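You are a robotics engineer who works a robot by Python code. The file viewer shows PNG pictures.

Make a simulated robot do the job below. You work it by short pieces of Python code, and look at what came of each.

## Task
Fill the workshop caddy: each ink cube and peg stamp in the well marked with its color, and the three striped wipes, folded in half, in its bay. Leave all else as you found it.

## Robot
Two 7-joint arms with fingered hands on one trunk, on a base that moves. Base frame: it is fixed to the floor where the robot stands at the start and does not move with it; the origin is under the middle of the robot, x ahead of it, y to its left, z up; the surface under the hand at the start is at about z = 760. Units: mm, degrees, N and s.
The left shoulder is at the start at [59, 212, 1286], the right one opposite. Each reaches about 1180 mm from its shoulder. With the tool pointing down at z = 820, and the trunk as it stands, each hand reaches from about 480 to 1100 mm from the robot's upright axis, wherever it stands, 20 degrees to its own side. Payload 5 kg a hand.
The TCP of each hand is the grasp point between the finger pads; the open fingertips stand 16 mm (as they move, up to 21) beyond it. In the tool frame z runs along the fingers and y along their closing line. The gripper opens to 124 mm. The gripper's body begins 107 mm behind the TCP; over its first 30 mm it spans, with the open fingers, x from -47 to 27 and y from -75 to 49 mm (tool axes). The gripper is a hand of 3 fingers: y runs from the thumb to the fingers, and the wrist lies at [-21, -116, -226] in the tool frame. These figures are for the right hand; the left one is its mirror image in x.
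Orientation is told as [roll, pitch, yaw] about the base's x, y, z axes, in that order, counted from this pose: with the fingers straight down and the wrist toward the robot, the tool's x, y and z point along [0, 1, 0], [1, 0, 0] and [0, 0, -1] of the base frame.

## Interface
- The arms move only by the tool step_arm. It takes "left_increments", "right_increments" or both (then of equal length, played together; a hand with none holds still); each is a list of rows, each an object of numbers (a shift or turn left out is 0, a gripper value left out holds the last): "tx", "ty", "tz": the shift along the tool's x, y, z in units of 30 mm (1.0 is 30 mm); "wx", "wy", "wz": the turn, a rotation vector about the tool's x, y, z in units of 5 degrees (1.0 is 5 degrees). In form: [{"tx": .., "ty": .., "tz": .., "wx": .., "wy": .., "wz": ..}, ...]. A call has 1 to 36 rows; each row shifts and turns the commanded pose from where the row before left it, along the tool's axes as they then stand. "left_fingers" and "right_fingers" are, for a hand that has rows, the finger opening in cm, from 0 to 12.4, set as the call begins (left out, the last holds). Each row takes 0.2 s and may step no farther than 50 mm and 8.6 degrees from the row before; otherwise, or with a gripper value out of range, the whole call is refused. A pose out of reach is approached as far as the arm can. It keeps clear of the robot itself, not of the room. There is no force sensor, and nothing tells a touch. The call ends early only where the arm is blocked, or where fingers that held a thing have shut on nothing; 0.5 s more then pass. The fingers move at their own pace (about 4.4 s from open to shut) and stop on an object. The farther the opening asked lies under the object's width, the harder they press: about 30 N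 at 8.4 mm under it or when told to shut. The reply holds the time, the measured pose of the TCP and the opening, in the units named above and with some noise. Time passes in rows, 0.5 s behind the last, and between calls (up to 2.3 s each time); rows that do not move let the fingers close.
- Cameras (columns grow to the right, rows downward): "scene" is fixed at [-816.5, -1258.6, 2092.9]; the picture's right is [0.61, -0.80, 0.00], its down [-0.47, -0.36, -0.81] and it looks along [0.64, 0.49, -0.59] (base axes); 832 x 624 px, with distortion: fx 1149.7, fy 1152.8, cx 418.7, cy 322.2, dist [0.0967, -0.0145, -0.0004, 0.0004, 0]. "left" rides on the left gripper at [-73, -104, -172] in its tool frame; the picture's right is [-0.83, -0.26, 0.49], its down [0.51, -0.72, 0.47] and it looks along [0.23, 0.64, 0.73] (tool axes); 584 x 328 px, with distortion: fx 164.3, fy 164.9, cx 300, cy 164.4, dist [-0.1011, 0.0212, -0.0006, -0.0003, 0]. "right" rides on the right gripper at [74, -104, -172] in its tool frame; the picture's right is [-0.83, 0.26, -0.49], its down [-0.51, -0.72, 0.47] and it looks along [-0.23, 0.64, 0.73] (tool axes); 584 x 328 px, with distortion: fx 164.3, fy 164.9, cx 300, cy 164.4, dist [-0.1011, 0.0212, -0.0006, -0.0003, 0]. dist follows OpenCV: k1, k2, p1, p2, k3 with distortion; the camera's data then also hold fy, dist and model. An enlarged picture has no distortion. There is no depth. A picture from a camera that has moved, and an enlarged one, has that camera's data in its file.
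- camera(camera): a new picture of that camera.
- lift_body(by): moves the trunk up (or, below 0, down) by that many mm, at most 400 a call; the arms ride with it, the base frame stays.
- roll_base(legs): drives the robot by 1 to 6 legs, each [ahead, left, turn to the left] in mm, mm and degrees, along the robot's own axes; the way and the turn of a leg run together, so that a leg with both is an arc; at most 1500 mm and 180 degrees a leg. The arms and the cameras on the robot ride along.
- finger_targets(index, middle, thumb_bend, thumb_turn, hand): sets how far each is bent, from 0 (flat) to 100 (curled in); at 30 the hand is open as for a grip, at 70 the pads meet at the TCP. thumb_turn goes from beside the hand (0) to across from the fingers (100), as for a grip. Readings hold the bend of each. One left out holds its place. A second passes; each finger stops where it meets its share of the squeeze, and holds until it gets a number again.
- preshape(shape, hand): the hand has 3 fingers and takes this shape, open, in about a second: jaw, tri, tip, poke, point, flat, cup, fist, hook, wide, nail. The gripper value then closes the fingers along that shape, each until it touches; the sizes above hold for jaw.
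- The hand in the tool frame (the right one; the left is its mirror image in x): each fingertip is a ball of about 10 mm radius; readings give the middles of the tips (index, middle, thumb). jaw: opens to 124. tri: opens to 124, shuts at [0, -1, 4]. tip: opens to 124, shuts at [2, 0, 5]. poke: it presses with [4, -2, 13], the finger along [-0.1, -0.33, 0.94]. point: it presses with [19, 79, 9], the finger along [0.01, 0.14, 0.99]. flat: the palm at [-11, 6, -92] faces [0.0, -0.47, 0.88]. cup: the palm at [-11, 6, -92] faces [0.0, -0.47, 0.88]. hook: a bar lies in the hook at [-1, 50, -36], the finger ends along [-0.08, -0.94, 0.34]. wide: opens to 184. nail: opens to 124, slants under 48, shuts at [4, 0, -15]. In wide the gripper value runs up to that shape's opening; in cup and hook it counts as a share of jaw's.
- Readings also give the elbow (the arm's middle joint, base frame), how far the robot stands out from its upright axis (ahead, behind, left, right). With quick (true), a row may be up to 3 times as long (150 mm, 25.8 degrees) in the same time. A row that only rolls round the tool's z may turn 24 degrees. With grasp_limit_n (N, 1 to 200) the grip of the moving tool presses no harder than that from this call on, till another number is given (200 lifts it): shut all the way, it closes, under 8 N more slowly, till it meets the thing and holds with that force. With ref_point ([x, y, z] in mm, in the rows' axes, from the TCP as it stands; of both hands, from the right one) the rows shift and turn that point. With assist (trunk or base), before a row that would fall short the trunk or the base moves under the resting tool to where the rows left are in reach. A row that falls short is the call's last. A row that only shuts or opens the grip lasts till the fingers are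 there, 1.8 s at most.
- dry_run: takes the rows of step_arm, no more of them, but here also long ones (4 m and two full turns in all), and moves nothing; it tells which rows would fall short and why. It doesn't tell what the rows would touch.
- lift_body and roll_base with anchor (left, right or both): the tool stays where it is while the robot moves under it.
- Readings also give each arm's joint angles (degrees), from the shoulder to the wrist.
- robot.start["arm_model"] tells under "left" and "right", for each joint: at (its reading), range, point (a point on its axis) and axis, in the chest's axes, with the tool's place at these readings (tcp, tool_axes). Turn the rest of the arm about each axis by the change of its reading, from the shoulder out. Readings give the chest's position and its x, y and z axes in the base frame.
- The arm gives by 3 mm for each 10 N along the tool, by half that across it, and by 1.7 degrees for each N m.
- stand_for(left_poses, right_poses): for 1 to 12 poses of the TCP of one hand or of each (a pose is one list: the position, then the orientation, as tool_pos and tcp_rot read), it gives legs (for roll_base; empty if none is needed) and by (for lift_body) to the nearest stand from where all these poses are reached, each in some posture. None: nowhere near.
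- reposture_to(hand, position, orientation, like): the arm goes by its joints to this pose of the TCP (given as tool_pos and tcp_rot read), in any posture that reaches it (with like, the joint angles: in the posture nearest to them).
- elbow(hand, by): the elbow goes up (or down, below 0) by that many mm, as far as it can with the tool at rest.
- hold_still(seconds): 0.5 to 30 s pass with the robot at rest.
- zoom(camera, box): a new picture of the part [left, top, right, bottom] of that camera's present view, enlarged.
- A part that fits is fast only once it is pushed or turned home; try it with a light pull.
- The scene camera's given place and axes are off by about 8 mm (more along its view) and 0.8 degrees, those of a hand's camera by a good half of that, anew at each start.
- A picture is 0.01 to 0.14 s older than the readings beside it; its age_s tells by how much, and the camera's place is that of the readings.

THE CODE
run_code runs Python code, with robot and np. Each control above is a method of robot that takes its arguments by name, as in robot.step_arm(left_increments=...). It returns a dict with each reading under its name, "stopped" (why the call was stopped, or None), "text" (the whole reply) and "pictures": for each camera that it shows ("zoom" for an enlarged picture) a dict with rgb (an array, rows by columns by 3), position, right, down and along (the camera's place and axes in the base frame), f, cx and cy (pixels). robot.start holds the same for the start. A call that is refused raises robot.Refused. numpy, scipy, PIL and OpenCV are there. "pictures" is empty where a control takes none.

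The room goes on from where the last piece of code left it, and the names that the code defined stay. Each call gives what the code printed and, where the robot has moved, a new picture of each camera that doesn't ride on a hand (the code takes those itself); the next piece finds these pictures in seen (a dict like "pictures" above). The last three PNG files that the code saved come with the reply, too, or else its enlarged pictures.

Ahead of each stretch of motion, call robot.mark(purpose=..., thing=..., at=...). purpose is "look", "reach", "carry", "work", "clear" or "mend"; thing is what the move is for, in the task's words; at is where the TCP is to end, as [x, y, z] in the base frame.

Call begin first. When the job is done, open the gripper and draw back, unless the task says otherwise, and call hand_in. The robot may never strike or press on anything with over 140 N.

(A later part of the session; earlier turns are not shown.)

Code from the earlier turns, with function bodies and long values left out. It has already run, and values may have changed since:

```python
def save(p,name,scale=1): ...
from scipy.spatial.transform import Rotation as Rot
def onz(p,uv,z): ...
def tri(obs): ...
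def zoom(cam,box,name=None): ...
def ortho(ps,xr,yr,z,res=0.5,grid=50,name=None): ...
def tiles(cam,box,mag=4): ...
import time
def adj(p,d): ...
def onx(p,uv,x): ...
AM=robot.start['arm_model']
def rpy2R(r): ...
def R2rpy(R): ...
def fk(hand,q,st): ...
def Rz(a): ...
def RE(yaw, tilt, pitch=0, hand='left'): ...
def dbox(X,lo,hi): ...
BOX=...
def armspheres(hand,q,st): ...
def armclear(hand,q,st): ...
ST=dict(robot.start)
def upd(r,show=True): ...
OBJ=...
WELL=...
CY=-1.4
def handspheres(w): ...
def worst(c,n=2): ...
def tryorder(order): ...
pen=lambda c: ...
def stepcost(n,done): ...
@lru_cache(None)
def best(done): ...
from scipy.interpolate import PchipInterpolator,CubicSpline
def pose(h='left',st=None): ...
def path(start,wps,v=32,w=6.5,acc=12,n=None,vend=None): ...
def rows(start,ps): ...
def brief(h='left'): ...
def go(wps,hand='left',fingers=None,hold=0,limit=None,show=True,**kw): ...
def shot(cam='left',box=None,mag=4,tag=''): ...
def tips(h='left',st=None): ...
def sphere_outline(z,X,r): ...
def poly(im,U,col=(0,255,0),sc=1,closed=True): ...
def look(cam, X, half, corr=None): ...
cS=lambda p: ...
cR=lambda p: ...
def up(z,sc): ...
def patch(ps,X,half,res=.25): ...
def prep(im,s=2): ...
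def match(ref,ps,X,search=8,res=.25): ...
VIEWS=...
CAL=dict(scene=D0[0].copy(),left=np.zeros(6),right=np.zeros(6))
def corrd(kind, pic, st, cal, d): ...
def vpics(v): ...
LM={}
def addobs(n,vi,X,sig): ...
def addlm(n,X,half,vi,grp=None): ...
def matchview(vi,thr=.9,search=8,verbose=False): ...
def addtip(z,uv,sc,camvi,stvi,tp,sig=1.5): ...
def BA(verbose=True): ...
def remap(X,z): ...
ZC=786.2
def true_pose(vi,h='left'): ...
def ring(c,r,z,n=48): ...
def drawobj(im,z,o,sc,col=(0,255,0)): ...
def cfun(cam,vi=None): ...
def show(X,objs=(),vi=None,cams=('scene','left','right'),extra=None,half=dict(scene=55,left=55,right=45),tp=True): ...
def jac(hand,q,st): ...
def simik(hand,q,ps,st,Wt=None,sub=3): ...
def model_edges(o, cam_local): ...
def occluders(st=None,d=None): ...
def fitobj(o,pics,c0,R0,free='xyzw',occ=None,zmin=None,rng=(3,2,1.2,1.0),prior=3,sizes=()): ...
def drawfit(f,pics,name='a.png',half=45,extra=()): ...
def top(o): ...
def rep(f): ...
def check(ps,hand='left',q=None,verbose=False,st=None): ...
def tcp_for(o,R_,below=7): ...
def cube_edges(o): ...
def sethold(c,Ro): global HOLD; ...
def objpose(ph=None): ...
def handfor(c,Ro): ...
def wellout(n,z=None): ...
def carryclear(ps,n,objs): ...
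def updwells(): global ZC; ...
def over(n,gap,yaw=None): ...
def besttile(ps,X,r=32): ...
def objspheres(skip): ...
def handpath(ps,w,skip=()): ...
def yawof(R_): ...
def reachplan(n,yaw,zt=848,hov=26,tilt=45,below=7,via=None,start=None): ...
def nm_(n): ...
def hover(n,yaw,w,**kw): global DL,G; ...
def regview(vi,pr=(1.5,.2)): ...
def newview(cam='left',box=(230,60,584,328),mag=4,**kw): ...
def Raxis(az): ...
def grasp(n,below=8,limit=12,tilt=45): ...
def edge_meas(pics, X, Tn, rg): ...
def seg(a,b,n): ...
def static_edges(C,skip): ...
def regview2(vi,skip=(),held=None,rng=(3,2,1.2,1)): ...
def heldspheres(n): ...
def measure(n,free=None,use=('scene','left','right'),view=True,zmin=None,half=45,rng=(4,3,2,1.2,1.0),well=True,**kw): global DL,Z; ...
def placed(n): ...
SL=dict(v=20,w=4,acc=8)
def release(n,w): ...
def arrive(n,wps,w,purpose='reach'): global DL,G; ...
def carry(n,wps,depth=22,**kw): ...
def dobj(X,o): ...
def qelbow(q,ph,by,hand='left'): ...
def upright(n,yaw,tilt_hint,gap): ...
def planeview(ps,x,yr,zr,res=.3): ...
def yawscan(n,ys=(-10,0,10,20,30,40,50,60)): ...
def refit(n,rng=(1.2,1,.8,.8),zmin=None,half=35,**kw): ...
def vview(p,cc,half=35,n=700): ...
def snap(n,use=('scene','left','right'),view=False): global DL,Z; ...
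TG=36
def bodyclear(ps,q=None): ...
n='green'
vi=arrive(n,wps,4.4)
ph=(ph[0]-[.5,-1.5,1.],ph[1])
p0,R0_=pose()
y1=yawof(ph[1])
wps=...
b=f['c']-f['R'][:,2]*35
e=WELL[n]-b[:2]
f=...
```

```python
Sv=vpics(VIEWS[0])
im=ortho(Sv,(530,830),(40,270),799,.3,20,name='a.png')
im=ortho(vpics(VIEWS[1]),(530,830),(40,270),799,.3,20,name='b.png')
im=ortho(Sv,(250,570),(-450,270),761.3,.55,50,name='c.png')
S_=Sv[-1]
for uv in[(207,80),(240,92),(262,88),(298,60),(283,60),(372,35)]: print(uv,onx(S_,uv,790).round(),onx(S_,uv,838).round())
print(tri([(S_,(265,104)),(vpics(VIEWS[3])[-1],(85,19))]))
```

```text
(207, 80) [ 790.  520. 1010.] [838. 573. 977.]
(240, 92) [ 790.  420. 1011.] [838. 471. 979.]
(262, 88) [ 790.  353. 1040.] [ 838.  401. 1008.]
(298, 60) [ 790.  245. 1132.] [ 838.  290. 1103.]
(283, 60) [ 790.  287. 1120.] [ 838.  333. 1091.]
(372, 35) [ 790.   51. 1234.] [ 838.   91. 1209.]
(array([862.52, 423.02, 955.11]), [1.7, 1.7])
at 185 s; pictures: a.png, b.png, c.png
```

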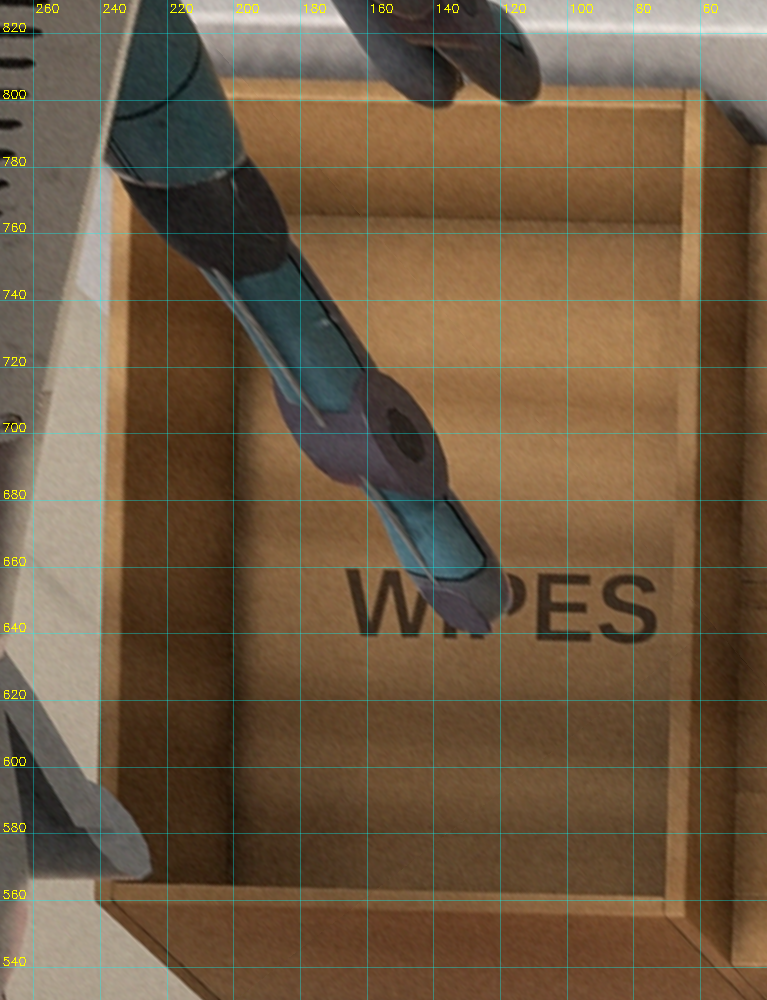

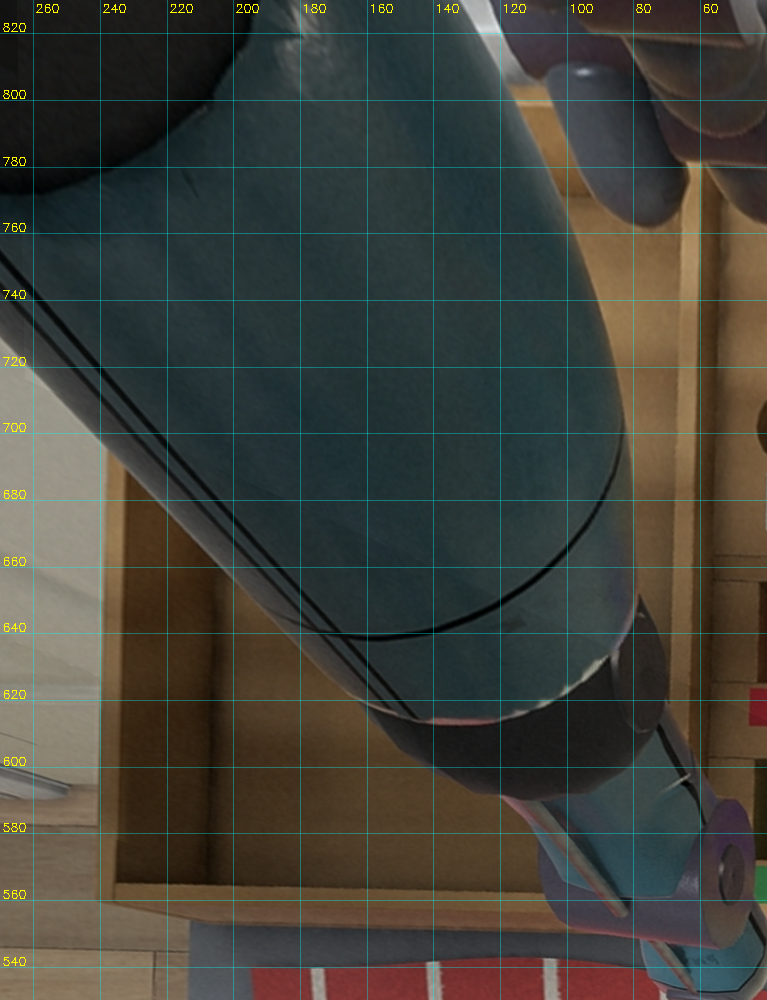

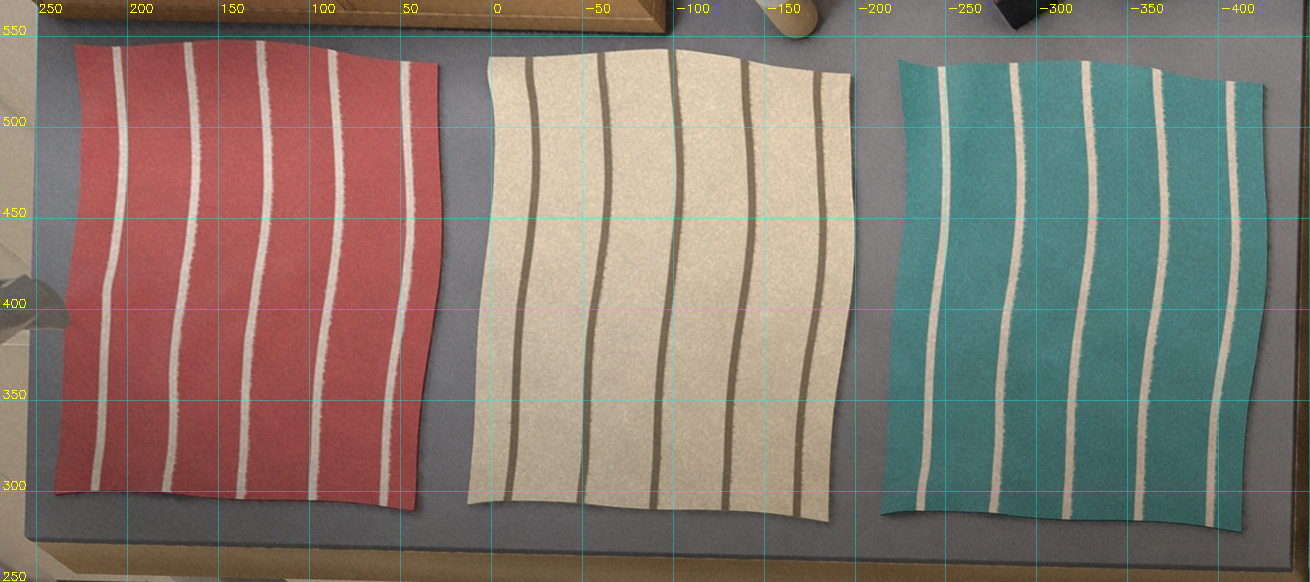

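```python
OBJ['green']=placed('green')
WIPE={'red':((422,232),(412,28)),'cream':((416,4.3),(406.4,-198)),'tealw':((410.8,-223.4),(400.8,-425.7))}
BAYC=np.array([681.5,150.7]);ZF=769.5
BOX.update({'shelf':([510,-1500,1091],[830,-34,1122]),'wall2':([828,0,0],[900,2000,2500]),'handle':([800,390,960],[870,540,1030])})
FORM=dict(tl=-15,tr=32,toe=8,s=162)
def Ry(a): return Rot.from_euler('y',a,degrees=True).as_matrix()
TPS={'left':np.array([-.7,-.8,4.4]),'right':np.array([.7,-.8,4.4])}
def form(c,phi,pitch=0,s=None):
    F=Rz(phi)@Ry(-pitch);s=s or FORM['s'];out={}
    for h,sg,t in(('left',1,FORM['tl']),('right',-1,FORM['tr'])):
        R_=F@RE(-sg*FORM['toe'],t,0,h);out[h]=(np.array(c,float)+F@[0,sg*s/2,0]-R_@TPS[h],R_)
    return out
def wipec(k):
    a,b=np.array(WIPE[k]);d=a-b;return (a+b)/2,np.degrees(np.arctan2(-d[0],d[1]))
def fpath(keys,v=28,w=5.5,acc=10,vend=None,n=None):
    K_=np.array(keys,float);sc=np.array([1,1,1,v/w,v/w]);seg_=np.maximum(np.linalg.norm(np.diff(K_*sc,axis=0),axis=1),1e-3);s=np.r_[0,np.cumsum(seg_)];f=PchipInterpolator(s,K_)
    u=np.linspace(0,s[-1],600);Y=f(u);dY=np.diff(Y,axis=0);ds=np.maximum(np.linalg.norm(dY[:,:3],axis=1)+np.radians(abs(dY[:,3]))*40,np.linalg.norm(dY[:,3:],axis=1)*v/w)+1e-9
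    L=np.r_[0,np.cumsum(ds)];Lm=(L[1:]+L[:-1])/2;vel=np.minimum(v,np.minimum(np.sqrt(2*acc*Lm),np.sqrt(2*(vend or acc)*(L[-1]-Lm))))
    T=np.r_[0,np.cumsum(ds/vel)];n=n or max(1,int(np.ceil(T[-1])));return f(np.interp(np.linspace(0,T[-1],n+1)[1:],T,u))
def fullspheres(h,q,st,w=20):
    S=armspheres(h,q,st);S[-1,3]=24;p,R_,_,_=fk(h,q,st);H=handspheres(w);m=np.array([1 if h=='left' else -1,1,1]);br=[(*(p+R_@(np.array([-73,-104,-172])*t+np.array([5,-75,-175])*(1-t))*1*m if False else p+R_@((np.array([-73,-104,-172])*t+np.array([5,-75,-175])*(1-t))*m)),14) for t in(.5,.75)]
    return np.r_[S,br,np.c_[p+(H[:,:3]*m)@R_.T,H[:,3]]]
def sim2(Y,qs,st,verbose=False):
    FP=[form(y[:3],y[3],y[4]) for y in Y];Q={h:np.array(simik(h,qs[h],[f[h] for f in FP],st)) for h in qs};m={}
    for i in range(len(Y)):
        S={h:fullspheres(h,Q[h][i],st) for h in Q};a,b=S['left'],S['right'];c={'mutual':(np.linalg.norm(a[:,None,:3]-b[None,:,:3],axis=2)-a[:,3:]-b[:,3]).min()}
        for h in Q:
            lim=np.array(AM[h]['range']);mg=np.minimum(Q[h][i]-lim[:,0],lim[:,1]-Q[h][i]);c[h[0]+'-j%d'%(mg.argmin()+1)]=mg.min()
            for k in('shelf','wall2','handle','table'): c[h[0]+'-'+k]=(dbox(S[h][:24,:3],*BOX[k])-S[h][:24,3]).min()
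            c[h[0]+'-wall2']=(dbox(S[h][:,:3],*BOX['wall2'])-S[h][:,3]).min()
            ch=np.array(st['chest position']);tor=np.array([ch+[20,0,-50],ch+[-20,0,-180],ch+[-60,0,-300],ch+[60,0,230]]);c[h[0]+'-body']=(np.linalg.norm(S[h][5:,None,:3]-tor,axis=2)-S[h][5:,3:]-[140,130,110,110]).min()
        if verbose: print(Y[i].round(),Q['left'][i].round(),Q['right'][i].round(),worst(c,3))
        for k,v_ in c.items(): m[k]=min(m.get(k,1e9),v_)
    return worst(m,6),{h:Q[h][-1] for h in Q}
def wipekeys(k):
    c,ph=wipec(k);return [(*c,772,ph,0),(*c,925,ph,0),(435,max(c[1],40),930,-25,0),(560,150,930,-68,0),(681,100,925,-91.4,0),(681,90,885,-91.4,0),(682,150,850,-91.4,10),(683,205,797,-91.4,20)]
for dz,dx in((0,0),(85,0),(0,-100),(85,-60)):
    st=dict(ST);st['chest position']=np.array(ST['chest position'])+[dx,0,dz];print('trunk',dz,dx)
    c,ph=wipec('red');f0=form((*c,800),ph);qs={}
    for h in f0:
        cur=fk(h,ST[h+'_joint angles'],st)[:2];qs[h]=simik(h,ST[h+'_joint angles'],path(cur,[f0[h]],v=15,w=3),st)[-1];print('  ',h,qs[h].round(),fk(h,qs[h],st)[2][3].round())
    for k in WIPE:
        ks=wipekeys(k)
        if k!='red': m,qs=sim2(fpath([last,(670,200,860,-88,10),(540,150,870,-60,0),(*ks[0][:2],800,ks[0][3],0)]),qs,st);print('    back',m)
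        m,qs=sim2(fpath([(*ks[0][:2],800,ks[0][3],0)]+ks),qs,st);last=ks[-1];print('  ',k,m,{h:fk(h,qs[h],st)[2][3].round().tolist() for h in qs})
```

```text
trunk 0 0
   left [  91.   61. -117.  144.    6.  -85.   84.] [ 295.  614. 1172.]
   right [ 27.  38. -51. 137.   8. -62.  72.] [ 108. -485.  894.]
   red [('r-body', -12), ('l-j4', -10), ('r-j6', -8), ('l-handle', -7), ('r-j4', -7), ('r-table', 8)] {'left': [367.0, 549.0, 1137.0], 'right': [229.0, -17.0, 881.0]}
    back [('r-body', -11), ('l-handle', -6), ('r-j6', -5), ('r-j4', -3), ('l-j4', 3), ('l-j6', 6)]
   cream [('r-j6', -14), ('r-j4', -12), ('l-handle', -7), ('l-j4', -4), ('r-table', -4), ('l-j6', -4)] {'left': [358.0, 547.0, 1116.0], 'right': [260.0, -35.0, 887.0]}
    back [('r-j7', -124), ('r-j6', -10), ('l-handle', -6), ('r-j4', -5), ('l-j6', -1), ('r-table', 0)]
   tealw [('r-j7', -147), ('r-body', -17), ('l-j6', -12), ('l-handle', -7), ('l-j4', -4), ('r-table', 12)] {'left': [346.0, 542.0, 1088.0], 'right': [221.0, -12.0, 880.0]}
trunk 85 0
   left [  83.   57. -119.  135.   -2.  -80.   88.] [ 300.  597. 1215.]
   right [ 25.  39. -55. 127.   2. -51.  76.] [  98. -489.  981.]
   red [('r-body', -34), ('l-handle', -7), ('l-j4', -4), ('l-j3', -2), ('r-j2', 0), ('r-j4', 1)] {'left': [380.0, 517.0, 1185.0], 'right': [192.0, 3.0, 963.0]}
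    back [('l-j5', -50), ('r-body', -34), ('l-j3', -29), ('l-handle', -6), ('r-j2', 0), ('r-j4', 7)]
   cream [('l-j5', -59), ('l-j3', -25), ('r-body', -20), ('l-handle', -7), ('r-j4', -4), ('r-j6', 0)] {'left': [385.0, 517.0, 1194.0], 'right': [213.0, -11.0, 963.0]}
    back [('l-j5', -69), ('r-j7', -61), ('l-j3', -25), ('r-body', -19), ('l-handle', -6), ('r-j6', 2)]
   tealw [('r-j7', -79), ('l-j5', -76), ('l-j3', -23), ('r-body', -14), ('l-handle', -7), ('r-j4', -4)] {'left': [390.0, 516.0, 1202.0], 'right': [222.0, -17.0, 964.0]}
trunk 0 -100
   left [  98.   57. -116.  134.   15.  -76.   81.] [ 232.  597. 1200.]
   right [ 29.  29. -39. 127.  19. -64.  58.] [  33. -424.  861.]
   red [('l-handle', -7), ('r-j2', -1), ('r-j6', -1), ('r-body', 2), ('l-j4', 2), ('r-j4', 3)] {'left': [336.0, 460.0, 1123.0], 'right': [185.0, 8.0, 923.0]}
    back [('l-handle', -6), ('r-j2', -1), ('r-body', 2), ('r-j6', 3), ('r-j4', 6), ('mutual', 8)]
   cream [('r-j6', -7), ('l-handle', -7), ('r-j4', -1), ('mutual', 4), ('l-j4', 8), ('l-j6', 19)] {'left': [333.0, 459.0, 1115.0], 'right': [218.0, -15.0, 933.0]}
    back [('l-handle', -6), ('r-j6', -3), ('r-j4', 4), ('mutual', 5), ('l-j6', 12), ('l-j4', 17)]
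   tealw [('r-j5', -91), ('l-handle', -7), ('mutual', 0), ('r-j4', 1), ('l-j6', 4), ('l-j4', 8)] {'left': [329.0, 457.0, 1104.0], 'right': [369.0, 29.0, 1217.0]}
trunk 85 -60
   left [  88.   55. -118.  130.    4.  -76.   86.] [ 263.  587. 1230.]
   right [ 27.  34. -48. 122.  11. -52.  66.] [  50. -459.  962.]
   red [('l-j3', -40), ('r-body', -25), ('l-handle', -7), ('r-j2', -3), ('l-j4', 3), ('r-j4', 6)] {'left': [461.0, 321.0, 1301.0], 'right': [174.0, 19.0, 988.0]}
    back [('l-j5', -53), ('l-j3', -37), ('r-body', -24), ('l-handle', -6), ('r-j2', -2), ('r-j4', 11)]
   cream [('l-j5', -59), ('l-j3', -27), ('r-body', -9), ('l-handle', -7), ('r-j2', 0), ('r-j4', 2)] {'left': [358.0, 461.0, 1172.0], 'right': [197.0, 3.0, 989.0]}
    back [('l-j5', -77), ('l-j3', -27), ('r-body', -8), ('l-handle', -6), ('r-j2', 0), ('r-j6', 6)]
   tealw [('l-j5', -83), ('r-j2', -54), ('l-j3', -25), ('r-shelf', -18), ('r-j7', -11), ('l-handle', -7)] {'left': [362.0, 461.0, 1179.0], 'right': [383.0, -14.0, 1161.0]}
at 185 s; pictures: none, as the robot has not moved
```

```python
_AM={h:(np.array(AM[h]['point']),np.array(AM[h]['axis'])/np.linalg.norm(AM[h]['axis'],axis=1,keepdims=True),np.array(AM[h]['at']),np.array(AM[h]['tcp']),np.array(AM[h]['tool_axes']).T,np.array(AM[h]['range'])) for h in AM}
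def bfk(h,Q,C,c):
    # batched: Q (n,7), C (n,3,3), c (n,3)
    Pt,Ax,at,tcp,TA,_=_AM[h];Rm=C.copy();t=c.copy();P=[];A=[]
    for i in range(7):
        P.append(Rm@Pt[i]+t);A.append(Rm@Ax[i]);a=Ax[i];Kx=np.array([[0,-a[2],a[1]],[a[2],0,-a[0]],[-a[1],a[0],0]]);th=np.radians(Q[:,i]-at[i])[:,None,None]
        Ri=np.eye(3)+np.sin(th)*Kx+(1-np.cos(th))*(Kx@Kx);t=np.einsum('nij,nj->ni',Rm,Pt[i]-Ri@Pt[i])+t;Rm=Rm@Ri
    return Rm@tcp+t,Rm@TA,np.stack(P,1),np.stack(A,1)
def bstep(h,Q,C,c,p,R_,it=2,ez=None):
    for k in range(it):
        pp,RR,P,A=bfk(h,Q,C,c);J=np.concatenate([np.cross(A,pp[:,None]-P)/1000,A],2).transpose(0,2,1);E=R_@RR.transpose(0,2,1)
        e=np.c_[(p-pp)/1000,.5*np.stack([E[:,2,1]-E[:,1,2],E[:,0,2]-E[:,2,0],E[:,1,0]-E[:,0,1]],1)]
        if ez is not None:
            je=np.cross(A,P[:,3:4]-P)[...,2]/1000;je[:,3:]=0;J=np.concatenate([J,je[:,None]],1);e=np.c_[e,np.clip((ez-P[:,3,2])/1000,-.04,.04)]
        dq=(J.transpose(0,2,1)@np.linalg.solve(J@J.transpose(0,2,1)+1e-5*np.eye(J.shape[1]),e[...,None]))[...,0];dq*=np.minimum(1,.3/(np.abs(dq).max(1,keepdims=True)+1e-9));Q=Q+np.degrees(dq)
    pp,RR,P,A=bfk(h,Q,C,c);return Q,P,np.linalg.norm(pp-p,axis=1)
def bspheres(P):
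    a=P[:,4]-P[:,5];a/=np.linalg.norm(a,axis=1,keepdims=True)
    X=[P[:,1]+(P[:,3]-P[:,1])*t for t in(.4,.6,.8)]+[P[:,3]]+[P[:,5]+a*d for d in(0,50,110,170,260,350)];return np.stack(X,1),np.array([70,70,70,85,62,68,82,78,62,62.])
def bbox(X,b): return dbox(X.reshape(-1,3),*b).reshape(X.shape[:-1])
BOX['handle']=([803,400,985],[870,550,1015])
C0=np.array(robot.start['chest axes']).T;c0=np.array(robot.start['chest position'])
def stands(S):
    Rr=Rot.from_euler('z',S[:,2:3],degrees=True).as_matrix();return Rr@C0,Rr@c0+np.c_[S[:,:2],S[:,3]],Rr
def cycle():
    Y=[];last=None
    for k in WIPE:
        ks=wipekeys(k)
        if last: Y+=list(fpath([last,(670,200,860,-88,10),(540,150,870,-60,0),(*ks[0][:2],800,ks[0][3],0)],v=45,w=9,acc=40))
        Y+=list(fpath(ks,v=45,w=9,acc=40));last=ks[-1]
    return np.array(Y)
QS0={'left':np.array([70,45,-80,120,5,-70,80.]),'right':np.array([50,45,-70,120,5,-60,90.])}
def evalst(S,Y,detail=False):
    C,c,Rr=stands(S);n=len(S);Q={};M={};f0=form(Y[0,:3],Y[0,3]);tor=np.einsum('nij,kj->nki',Rr,np.array([[20,0,-50],[-20,0,-180],[-60,0,-300],[60,0,230.]]))+c[:,None]
    def put(k,v): M[k]=np.minimum(M.get(k,1e9),v)
    for j,h in enumerate(('left','right')):
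        Q[h]=np.tile(QS0[h],(n,1));Q[h],P,e=bstep(h,Q[h],C,c,*f0[h],it=10);Q[h],P,e=bstep(h,Q[h],C,c,*f0[h],it=14,ez=S[:,4+j])
    for y in Y:
        f=form(y[:3],y[3],y[4]);X={}
        for h in Q:
            Q[h],P,e=bstep(h,Q[h],C,c,*f[h],it=3);lim=_AM[h][5];mg=np.minimum(Q[h]-lim[:,0],lim[:,1]-Q[h]);put(h[0]+'err',60-e*20)
            for j in range(7): put(h[0]+'j%d'%(j+1),mg[:,j]*3)
            put(h[0]+'straight',(Q[h][:,3]-25)*3);X[h],r=bspheres(P)
            for k in('shelf','table'): put(h[0]+k,(bbox(X[h],BOX[k])-r).min(1))
            for k in('wall2','handle'): put(h[0]+k,(bbox(X[h],BOX[k])-r).min(1)+20)
            put(h[0]+'body',(np.linalg.norm(X[h][:,1:,None]-tor[:,None],axis=3)-r[1:,None]-[140,130,110,110]).min((1,2)))
        put('mutual',(np.linalg.norm(X['left'][:,:,None]-X['right'][:,None],axis=3)-r[:,None]-r).min((1,2))+20)
    ks=list(M);A_=np.array([M[k] for k in ks]);return A_.min(0),ks,A_
FORM.update(tl=-19,tr=38,toe=6,s=162)
Y=cycle();print(len(Y));rng_=np.random.default_rng(0);lo=np.array([-350,-50,-55,-150,900,900.]);hi=np.array([0,550,5,80,1300,1300.])
t=time.time();S=lo+(hi-lo)*rng_.random((1500,6));sc,ks_,A_=evalst(S,Y)
for it in range(3):
    I=np.argsort(-sc)[:30];S=np.clip(np.r_[S[I],np.repeat(S[I],25,0)+rng_.normal(size=(750,6))*(hi-lo)*.07/(it+1)],lo,hi);sc,ks_,A_=evalst(S,Y)
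print(time.time()-t)
for i in np.argsort(-sc)[:8]: print(S[i].round(),[(ks_[j],round(A_[j,i])) for j in np.argsort(A_[:,i])[:6]])
Rv=vpics(VIEWS[2])[-1];print('feet',onz(Rv,(90,283),60),onz(Rv,(16,272),60))
```

```text
100
15.888267040252686
[-217.  279.  -23.  -39. 1173.  934.] [('lj2', 29), ('rj6', 30), ('rj2', 31), ('lhandle', 36), ('lj6', 36), ('lj4', 52)]
[-234.  273.  -23.  -49. 1149.  965.] [('rj2', 29), ('lj6', 32), ('rj6', 33), ('lj2', 35), ('lhandle', 36), ('lj4', 56)]
[-231.  275.  -22.  -40. 1161.  943.] [('lj2', 29), ('rj2', 30), ('rj6', 33), ('lj6', 36), ('lhandle', 36), ('rstraight', 56)]
[-228.  272.  -22.  -42. 1157.  927.] [('rj2', 29), ('lj2', 30), ('rj6', 32), ('lj6', 34), ('lhandle', 36), ('lj4', 56)]
[-219.  259.  -21.  -17. 1158.  968.] [('rj2', 29), ('lj6', 30), ('rj6', 32), ('lj2', 32), ('lhandle', 36), ('lj4', 53)]
[-228.  252.  -19.  -26. 1149.  986.] [('lj2', 29), ('rj6', 29), ('lj6', 31), ('rj2', 33), ('lhandle', 36), ('rerr', 55)]
[-224.  278.  -22.  -43. 1155.  936.] [('lj2', 28), ('rj6', 30), ('lj6', 32), ('rj2', 32), ('lhandle', 36), ('lj4', 55)]
[-233.  231.  -18.  -21. 1169.  993.] [('rj2', 28), ('rj6', 29), ('lj2', 32), ('lhandle', 36), ('lj6', 40), ('rerr', 43)]
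feet [ 115.05 -148.14   60.  ] [116.32  47.35  60.  ]
at 185 s; pictures: none, as the robot has not moved
```

```python
release('green',3.6)
p0,R0_=pose();robot.mark(purpose='clear',thing='green ink cube',at=[545,45,885])
go([(p0+[0,0,28],R0_),((545,45,885),RE(3,20))],**SL)
Lv=vpics(VIEWS[1])[-1];print('left wall foot',onz(Lv,(204,283),0),onz(Lv,(205,320),0))
zoom('scene',[280,205,450,335],'a.png');save(robot.camera(camera='left')['pictures']['left'],'b.png',2)
```

```text
released 37.6 [[-1.3, 28.0, 4.8], [13.2, -3.4, -65.4], [-0.6, -27.8, 2.9]]
left t 188.3 pos [544.6, 45.5, 884.2] rot [-19.8, 0.1, 2.7] w 37.8 elbow [364.0, 565.9, 1179.0] q [94.7, 51.8, -101.3, 134.7, 23.1, -66.2, 107.9] tips [[-1.3, 28.0, 4.8], [12.5, -3.4, -56.3], [-0.6, -29.7, 3.0]] chest [40.9, 0.3, 1293.7] {'shelf': 63, 'wall': 243, 'table': 179, 'bluebox': 502, 'rail': 282, 'caddy': 159, 'baywall': 145, 'wall2': 252, 'handle': 333}
left wall foot [ 846.79 1536.57    0.  ] [ 569.51 1496.53    0.  ]
at 188 s; pictures: scene, a.png, b.png
```

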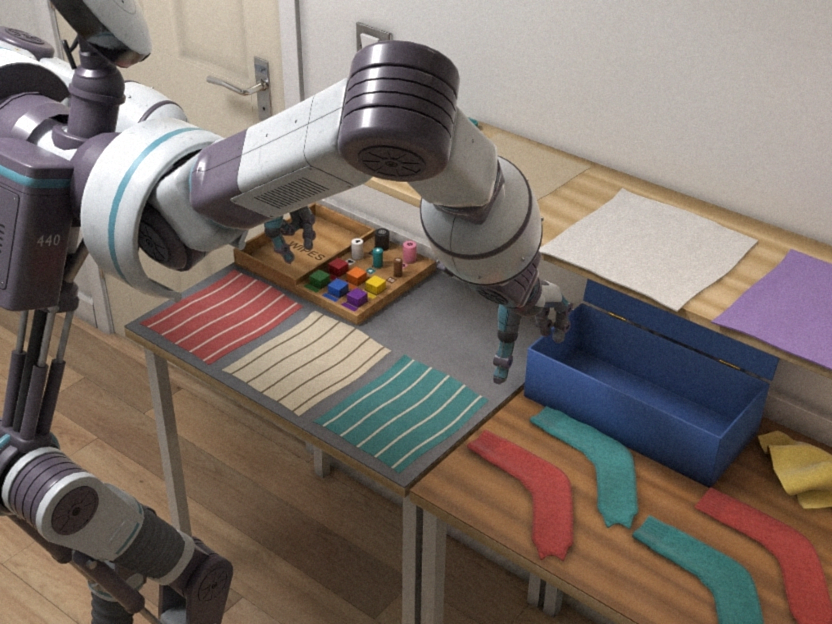

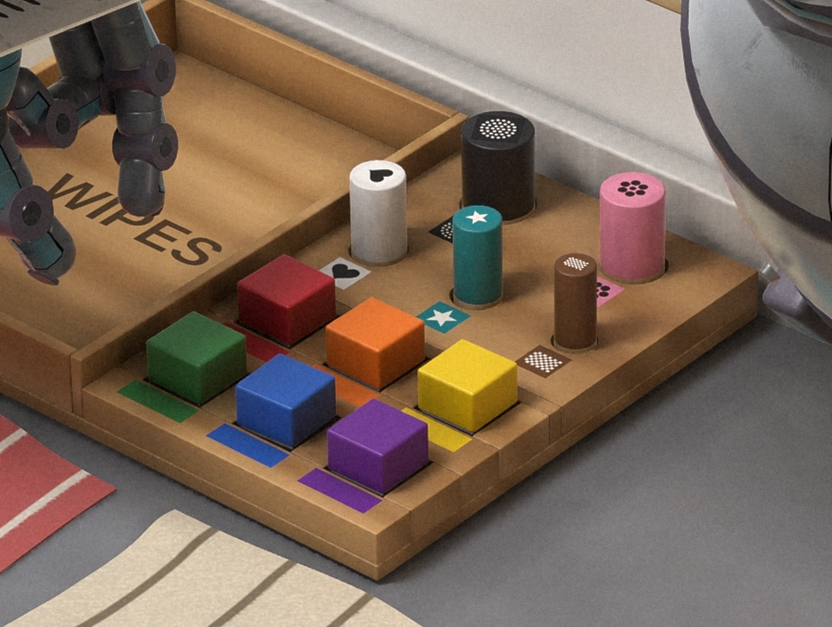

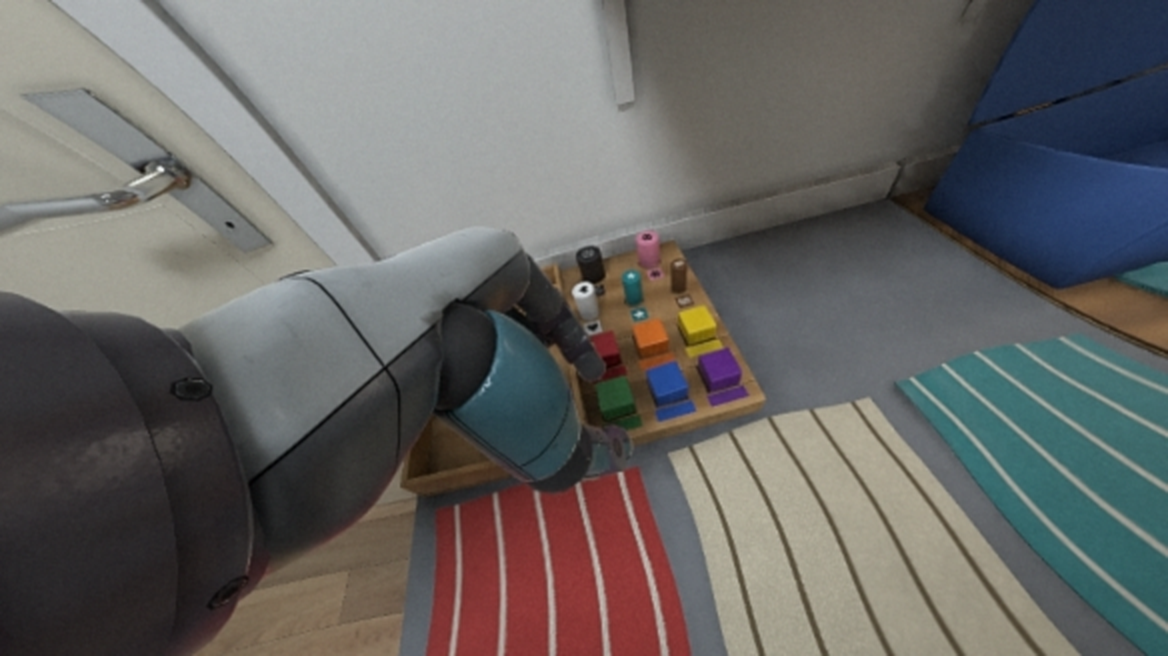

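```python
vi=newview(box=(250,90,440,250));vr=newview('right',box=(30,10,200,110),mag=4);TSn=[adj(p,CAL['scene']) for p in tiles('scene',[290,210,440,330],6)]+[None]
def seatcheck(TSn,others):
    for k,o in OBJ.items():
        X=top(o)-[0,0,12];pics=[besttile(TSn,X)]+[besttile(vpics(VIEWS[i]),X) for i in others];pics=[p for p in pics if p is not None]
        f_=fitobj(o,pics,top(o),Rz(CY),'xyzuvw' if o['k']=='cube' else 'xyzuv',np.r_[objspheres([k]),occluders()],zmin=ZC+2,rng=(2,1.5,1,.8));print(k,'top z',f_['c'][2].round(1),'off',f_['c'][:2]-WELL[k],'lean',round(np.degrees(np.arccos(f_['R'][2,2])),1),f_['inl'])
seatcheck(TSn,[vi,vr])
robot.mark(purpose='reach',thing='red striped wipe',at=[421,211,772])
r=upd(robot.roll_base(legs=[[-271,214,-21]]));print(r['text'])
```

```text
view 52 left matches 18 rms 0.61 d [-0.1  -1.5   0.77 -0.08 -0.   -0.05]
view 53 right matches 14 rms 0.34 d [-1.    0.01 -0.51 -0.02 -0.06  0.06]
white top z 823.8 off [-0.18 -0.57] lean 0.6 0.99
black top z 823.6 off [-0.48 -0.65] lean 1.0 0.94
pink top z 823.4 off [-0.27  0.46] lean 0.6 0.99
brown top z 823.6 off [-0.28 -1.09] lean 0.8 0.96
teal top z 823.6 off [ 0.61 -0.54] lean 0.8 0.99
green top z 804.6 off [ 0.24 -0.11] lean 1.8 0.99
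yellow top z 804.5 off [-0.14 -0.24] lean 1.0 0.98
blue top z 804.8 off [0.32 0.27] lean 1.1 0.99
red top z 805.5 off [-0.42 -1.11] lean 1.5 0.93
orange top z 804.7 off [-0.72 -0.42] lean 1.0 0.97
purple top z 804.7 off [-0.23 -0.29] lean 0.8 0.99
clock: 191.4
left_tool_pos: [288.0, 104.6, 884.3]
left_tcp_rot: [-19.8, 0.1, -17.8]
left_width: 37.8
left_shape: tip
left_bend: [58.0, 93.0, 58.0, 100.0]
left_fingertips: [[-1.3, 28.0, 4.8], [12.5, -3.4, -56.3], [-0.6, -29.7, 3.0]]
left_joint angles: [94.7, 51.8, -101.3, 134.7, 23.2, -66.2, 107.9]
left_elbow: [301.9, 656.0, 1178.9]
right_tool_pos: [-35.9, -412.5, 995.0]
right_tcp_rot: [-0.3, -0.1, -20.5]
right_width: 123.6
right_shape: jaw
right_bend: [30.0, 30.0, 30.0, 97.0]
right_fingertips: [[8.2, 70.4, 3.5], [-16.5, 72.3, 5.9], [-0.3, -71.7, 1.8]]
right_joint angles: [32.8, 129.4, -53.5, 131.9, 18.5, -8.0, 93.8]
right_elbow: [-418.9, -319.0, 1567.0]
trunk travel left (down, up): [-476.0, 87.0]
robot x, y, heading: [-235.3, 250.8, -20.7]
stands out: [610.0, 260.0, 650.0, 690.0]
chest position: [-199.6, 238.6, 1293.7]
chest axes: [[0.8637, -0.3225, -0.3873], [0.3499, 0.9368, 0.0002], [0.3628, -0.1357, 0.9219]]
at 191 s; pictures: scene, 1017_zoom.png, 1018_zoom.png, 1019_zoom.png
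```

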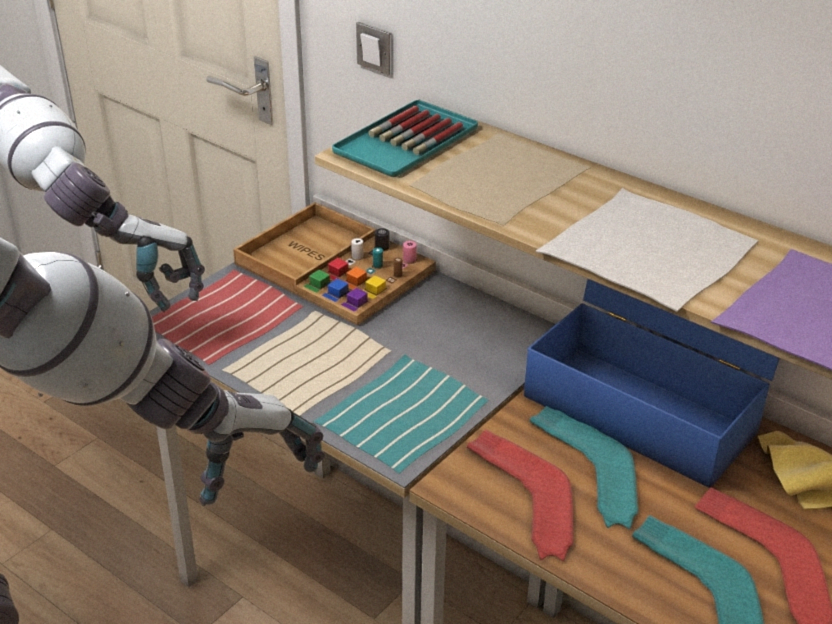

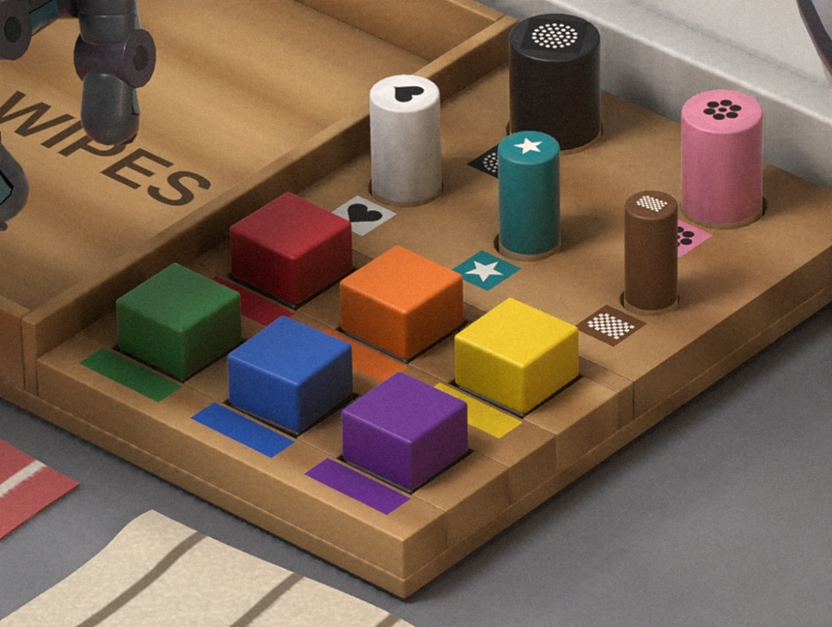

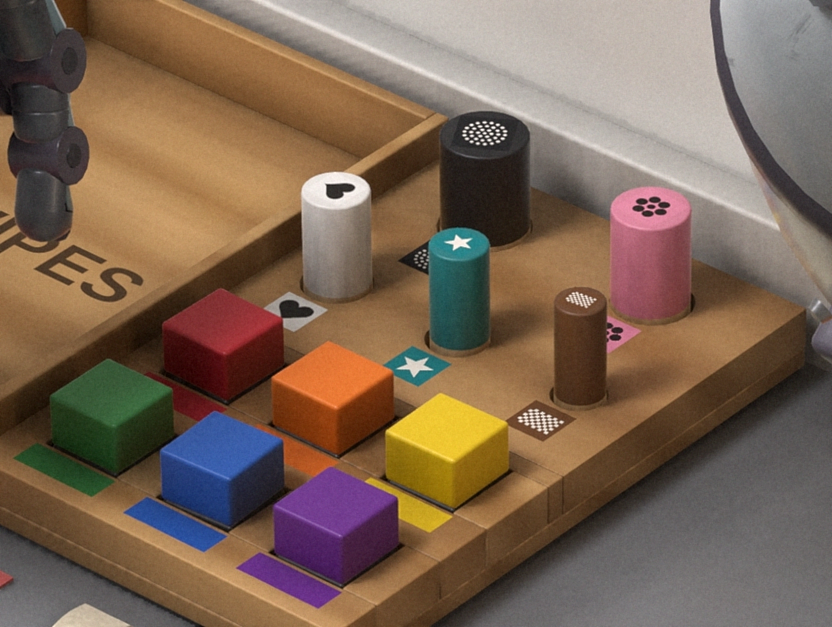

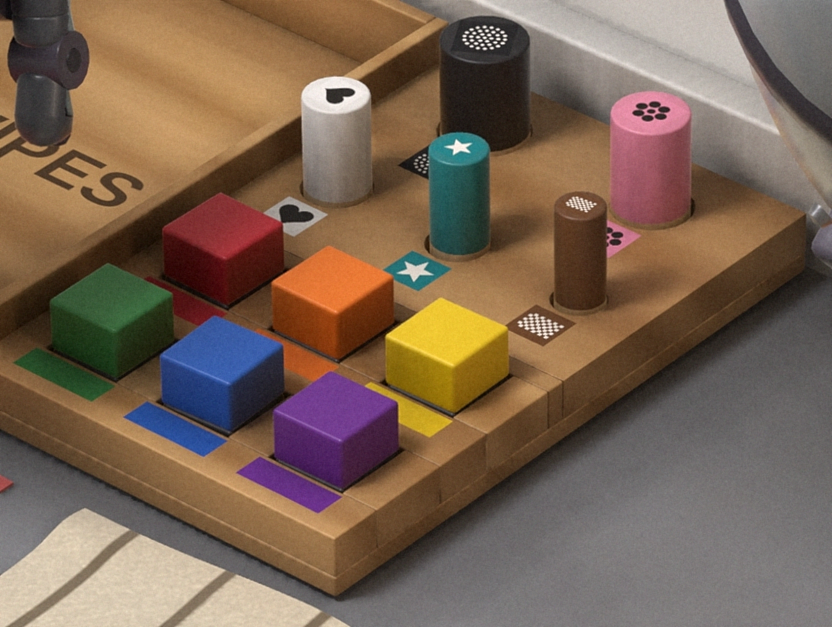

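```python
for k in list(LM):
    if k.endswith('T') : LM[k]['live']=False
def newview(cam='left',box=(230,60,584,328),mag=4,d0=None,pr=(1.5,.2),**kw):
    s=shot(cam,box,mag);VIEWS.append(dict(kind=cam,pics=s['tiles']+[s['full']],st=s['st'],d=np.zeros(6) if d0 is None else np.array(d0,float)));vi=len(VIEWS)-1
    n_=matchview(vi,**kw);e=regview(vi,pr);print('view',vi,cam,'matches',n_,'rms',round(e,2),'d',VIEWS[vi]['d']);return vi
vi=newview('left',(230,60,584,328),pr=(6,.5),search=16,verbose=True)
vr=newview('right',(0,0,330,200),pr=(6,.5),search=20,verbose=True)
save(VIEWS[vi]['pics'][-1],'a.png',2);save(VIEWS[vr]['pics'][-1],'b.png',2)
z=cfun('scene')(zoom('scene',[290,80,520,250],'c.png'))
c,ph=wipec('red');f0=form((*c,800),ph)
for h in f0:
    ps=path(pose(h),[f0[h]],v=35,w=6.5);Q=simik(h,ST[h+'_joint angles'],ps,ST);print(h,len(ps),Q[-1].round(),fk(h,Q[-1],ST)[2][3].round(),check(ps,h)[0])
```

```text
54 [('pinkL', [-4.4, 3.1], 0.92), ('blueLl', [-3.0, 2.4], 0.98), ('blueLr', [-2.9, 2.8], 0.99), ('purpleLl', [-3.0, 2.7], 0.98), ('purpleLr', [-3.0, 3.1], 0.98), ('cw_fl', [-2.8, 1.5], 0.95), ('cw_fr', [-3.0, 3.4], 0.93), ('w5', [-3.0, 2.3], 0.99), ('w6', [-2.6, 2.9], 1.0), ('w7', [-2.5, 3.1], 0.98), ('w8', [-2.5, 3.3], 0.99), ('w9', [-2.7, 3.5], 0.99), ('w10', [-2.8, 4.1], 0.94), ('w11', [-2.9, 4.6], 0.98), ('w12', [-3.0, 4.8], 0.97), ('w13', [-2.6, 5.0], 0.93), ('w14', [-2.9, 5.6], 0.91), ('w17', [-2.0, 2.2], 0.98), ('w18', [-1.6, 3.1], 0.96), ('w21', [-1.8, 2.2], 0.96), ('w22', [-1.7, 3.1], 0.98), ('w23', [-1.9, 3.2], 0.97), ('w24', [-1.5, 4.7], 0.97)]
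view 54 left matches 23 rms 0.49 d [ 1.5  -1.28  1.07 -0.12 -0.   -0.1 ]
55 [('blueLl', [-2.0, -1.1], 0.96), ('blueLr', [-2.0, -1.0], 0.97), ('purpleLl', [-1.9, -1.1], 0.96), ('purpleLr', [-2.2, -0.9], 0.97), ('cw_fl', [-2.2, -1.0], 0.99), ('cw_fr', [-3.0, -1.0], 0.95), ('rw_fr', [-2.0, -1.1], 0.95), ('tw_nl', [-1.6, -0.6], 0.95), ('tw_nr', [-1.9, 0.9], 0.9), ('w2', [-2.1, -1.1], 0.97), ('w3', [-1.6, -1.0], 0.98), ('w4', [-1.6, -1.0], 0.99), ('w5', [-2.0, -1.1], 0.98), ('w6', [-2.0, -1.0], 0.98), ('w7', [-1.8, -0.9], 0.98), ('w8', [-1.7, -0.9], 0.99), ('w9', [-2.6, -0.9], 0.99), ('w10', [-2.9, -0.7], 0.97), ('w11', [-2.9, -0.5], 0.98), ('w12', [-3.4, -0.4], 0.98), ('w13', [-3.0, -0.2], 0.97), ('w14', [-3.0, 0.1], 0.96), ('w16', [-1.0, -0.6], 0.96), ('w17', [-1.3, -0.7], 0.99), ('w18', [-1.6, -0.6], 0.99), ('w20', [-1.0, -0.6], 0.97), ('w21', [-1.5, -0.8], 0.99), ('w22', [-1.6, -0.7], 0.99), ('w23', [-1.6, -0.8], 0.97), ('w24', [-1.8, -0.2], 0.97)]
view 55 right matches 30 rms 0.41 d [ 0.63  0.75  0.89 -0.11 -0.06  0.02]
left 9 [ 101.   42. -110.  116.   31.  -89.   92.] [ 337.  583. 1194.] {'jl': 10}
right 22 [-71. 145.  54.  97.  24.  -3. 111.] [  39. -341. 1240.] {'table': 77, 'jl': -5}
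at 191 s; pictures: a.png, b.png, c.png
```

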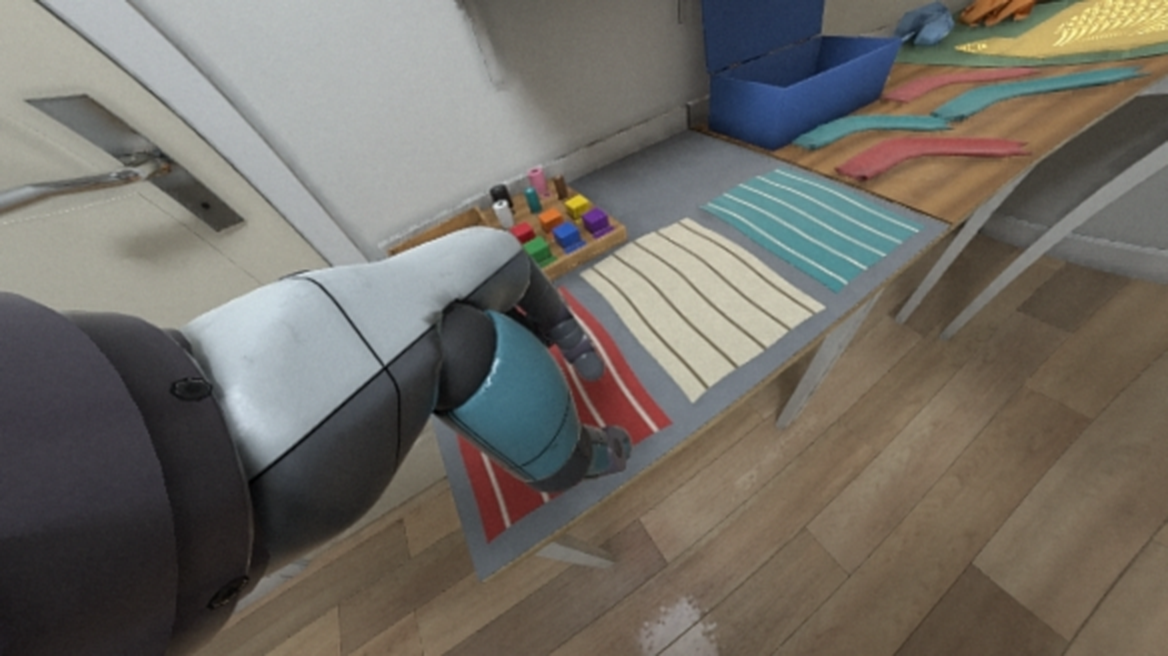

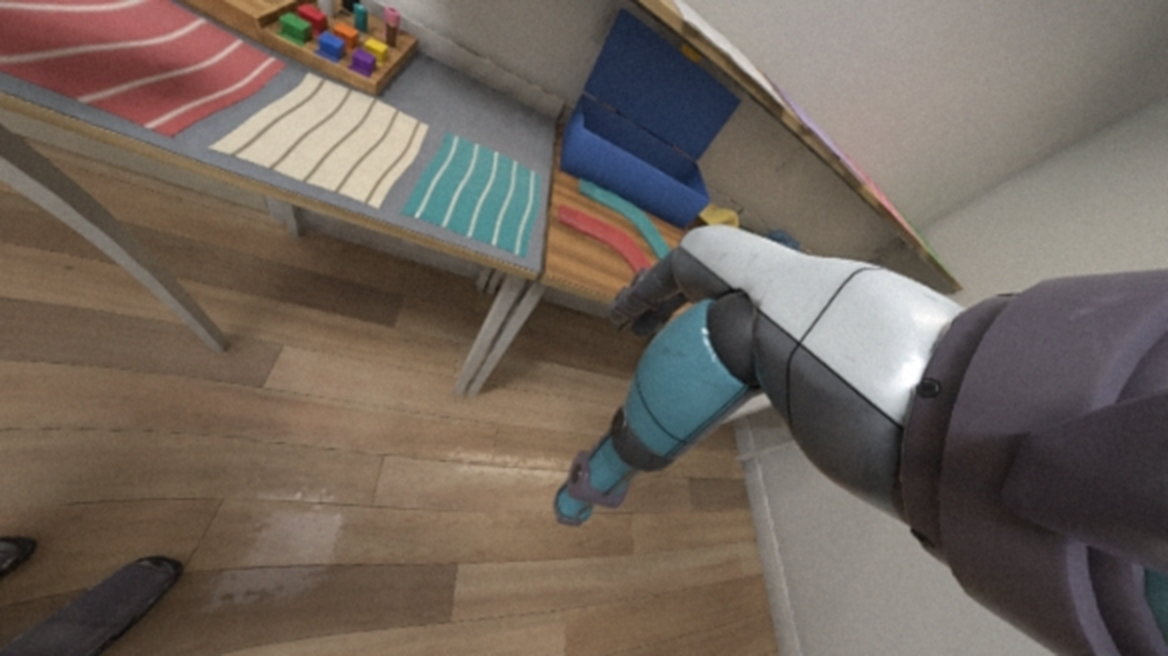

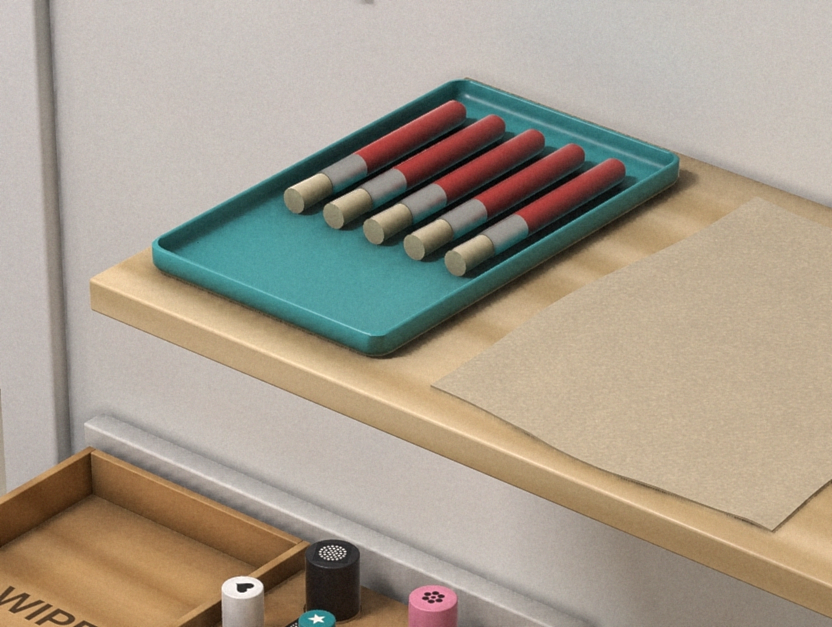

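```python
Cn=np.array(ST['chest axes']).T;cn=np.array(ST['chest position']);hd=np.degrees(np.arctan2(Cn[1,1],Cn[0,1]))-90;b0=cn-Rz(hd)@c0;print(hd,b0)
EL,ER=np.meshgrid(np.arange(1080,1230,20.),np.arange(920,1100,20.));S=np.c_[np.tile([b0[0],b0[1],hd,b0[2]],(EL.size,1)),EL.ravel(),ER.ravel()]
sc,ks_,A_=evalst(S,Y)
iL=[j for j,k in enumerate(ks_) if k[0]=='l'];iR=[j for j,k in enumerate(ks_) if k[0]=='r']
for i in range(EL.shape[1]): print('L',S[i,4],[(ks_[j],round(A_[j,i])) for j in sorted(iL,key=lambda j:A_[j,i])[:4]])
for i in range(0,EL.size,EL.shape[1]): print('R',S[i,5],[(ks_[j],round(A_[j,i])) for j in sorted(iR,key=lambda j:A_[j,i])[:4]])
fc=form((*c,772),ph)
Q=QS0['right'][None];Q,P,e=bstep('right',Q,Cn[None],cn[None],*fc['right'],it=12);Q,P,e=bstep('right',Q,Cn[None],cn[None],*fc['right'],it=20,ez=np.array([980.]));qR=Q[0];print(qR,P[0,3])
preR=(np.array([395,20,850.]),fc['right'][1]);qpre=simik('right',qR,path(fc['right'],[preR],v=10),ST)[-1];print(qpre,R2rpy(preR[1]))
for t in np.linspace(0,1,11):
    q=np.array(ST['right_joint angles'])*(1-t)+qpre*t;p,R_,P,A=fk('right',q,ST);print(p.round(),R2rpy(R_).round(),P[3].round(),armclear('right',q,ST)['table'],armclear('right',q,ST)['shelf'])
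```

```text
-20.480939314573973 [-238.2   253.02    0.2 ]
L 1080.0 [('lj6', 11), ('lj2', 31), ('lhandle', 36), ('lstraight', 37)]
L 1100.0 [('lj6', 16), ('lj2', 31), ('lhandle', 36), ('lstraight', 37)]
L 1120.0 [('lj6', 22), ('lj2', 31), ('lhandle', 36), ('lstraight', 37)]
L 1140.0 [('lj6', 29), ('lj2', 31), ('lhandle', 36), ('lstraight', 37)]
L 1160.0 [('lj2', 30), ('lj6', 36), ('lhandle', 36), ('lstraight', 37)]
L 1180.0 [('lj2', 29), ('lhandle', 36), ('lstraight', 37), ('lj6', 42)]
L 1200.0 [('lj2', 28), ('lerr', 35), ('lhandle', 36), ('lstraight', 37)]
L 1220.0 [('lj3', 9), ('lj2', 28), ('lerr', 30), ('lhandle', 36)]
R 920.0 [('rj2', 12), ('rbody', 34), ('rj6', 42), ('rstraight', 57)]
R 940.0 [('rj2', 16), ('rj6', 42), ('rbody', 42), ('rstraight', 57)]
R 960.0 [('rj2', 19), ('rj6', 42), ('rbody', 50), ('rstraight', 57)]
R 980.0 [('rj2', 21), ('rj6', 41), ('rbody', 57), ('rstraight', 57)]
R 1000.0 [('rj2', 23), ('rj6', 40), ('rerr', 53), ('rstraight', 57)]
R 1020.0 [('rerr', -460), ('rj3', -93), ('rj2', 25), ('rj6', 40)]
R 1040.0 [('rj3', -84), ('rj2', 26), ('rj6', 40), ('rerr', 49)]
R 1060.0 [('rj3', -75), ('rj2', 26), ('rerr', 38), ('rj6', 40)]
R 1080.0 [('rj3', -68), ('rerr', -23), ('rj2', 26), ('rj6', 41)]
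[ 61.5   35.83 -60.44  94.43  68.25 -39.01  29.11] [ -94.68 -298.45  980.  ]
[ 63.91  41.32 -57.94 102.38  70.09 -43.6   33.27] [38.    0.    3.19]
[ -36. -412.  994.] [ -0.  -0. -21.] [-418. -320. 1567.] 421 515
[  -3. -416.  963.] [  3.  -3. -22.] [-433. -356. 1503.] 379 490
[  34. -412.  929.] [  7.  -4. -24.] [-436. -385. 1436.] 332 461
[  75. -398.  896.] [ 10.  -5. -25.] [-428. -407. 1367.] 282 429
[ 121. -372.  866.] [ 14.  -4. -25.] [-408. -421. 1299.] 228 394
[ 169. -334.  840.] [ 18.  -3. -24.] [-378. -427. 1233.] 176 357
[ 220. -284.  821.] [ 22.  -2. -21.] [-337. -425. 1172.] 131 318
[ 271. -222.  811.] [ 26.  -0. -17.] [-289. -415. 1119.] 102 278
[ 319. -149.  813.] [ 30.   0. -12.] [-233. -396. 1073.] 97 238
[361. -68. 826.] [34.  1. -5.] [-173. -368. 1038.] 105 196
[395.  20. 850.] [38.  0.  3.] [-112. -333. 1013.] 124 153
at 191 s; pictures: none, as the robot has not moved
```

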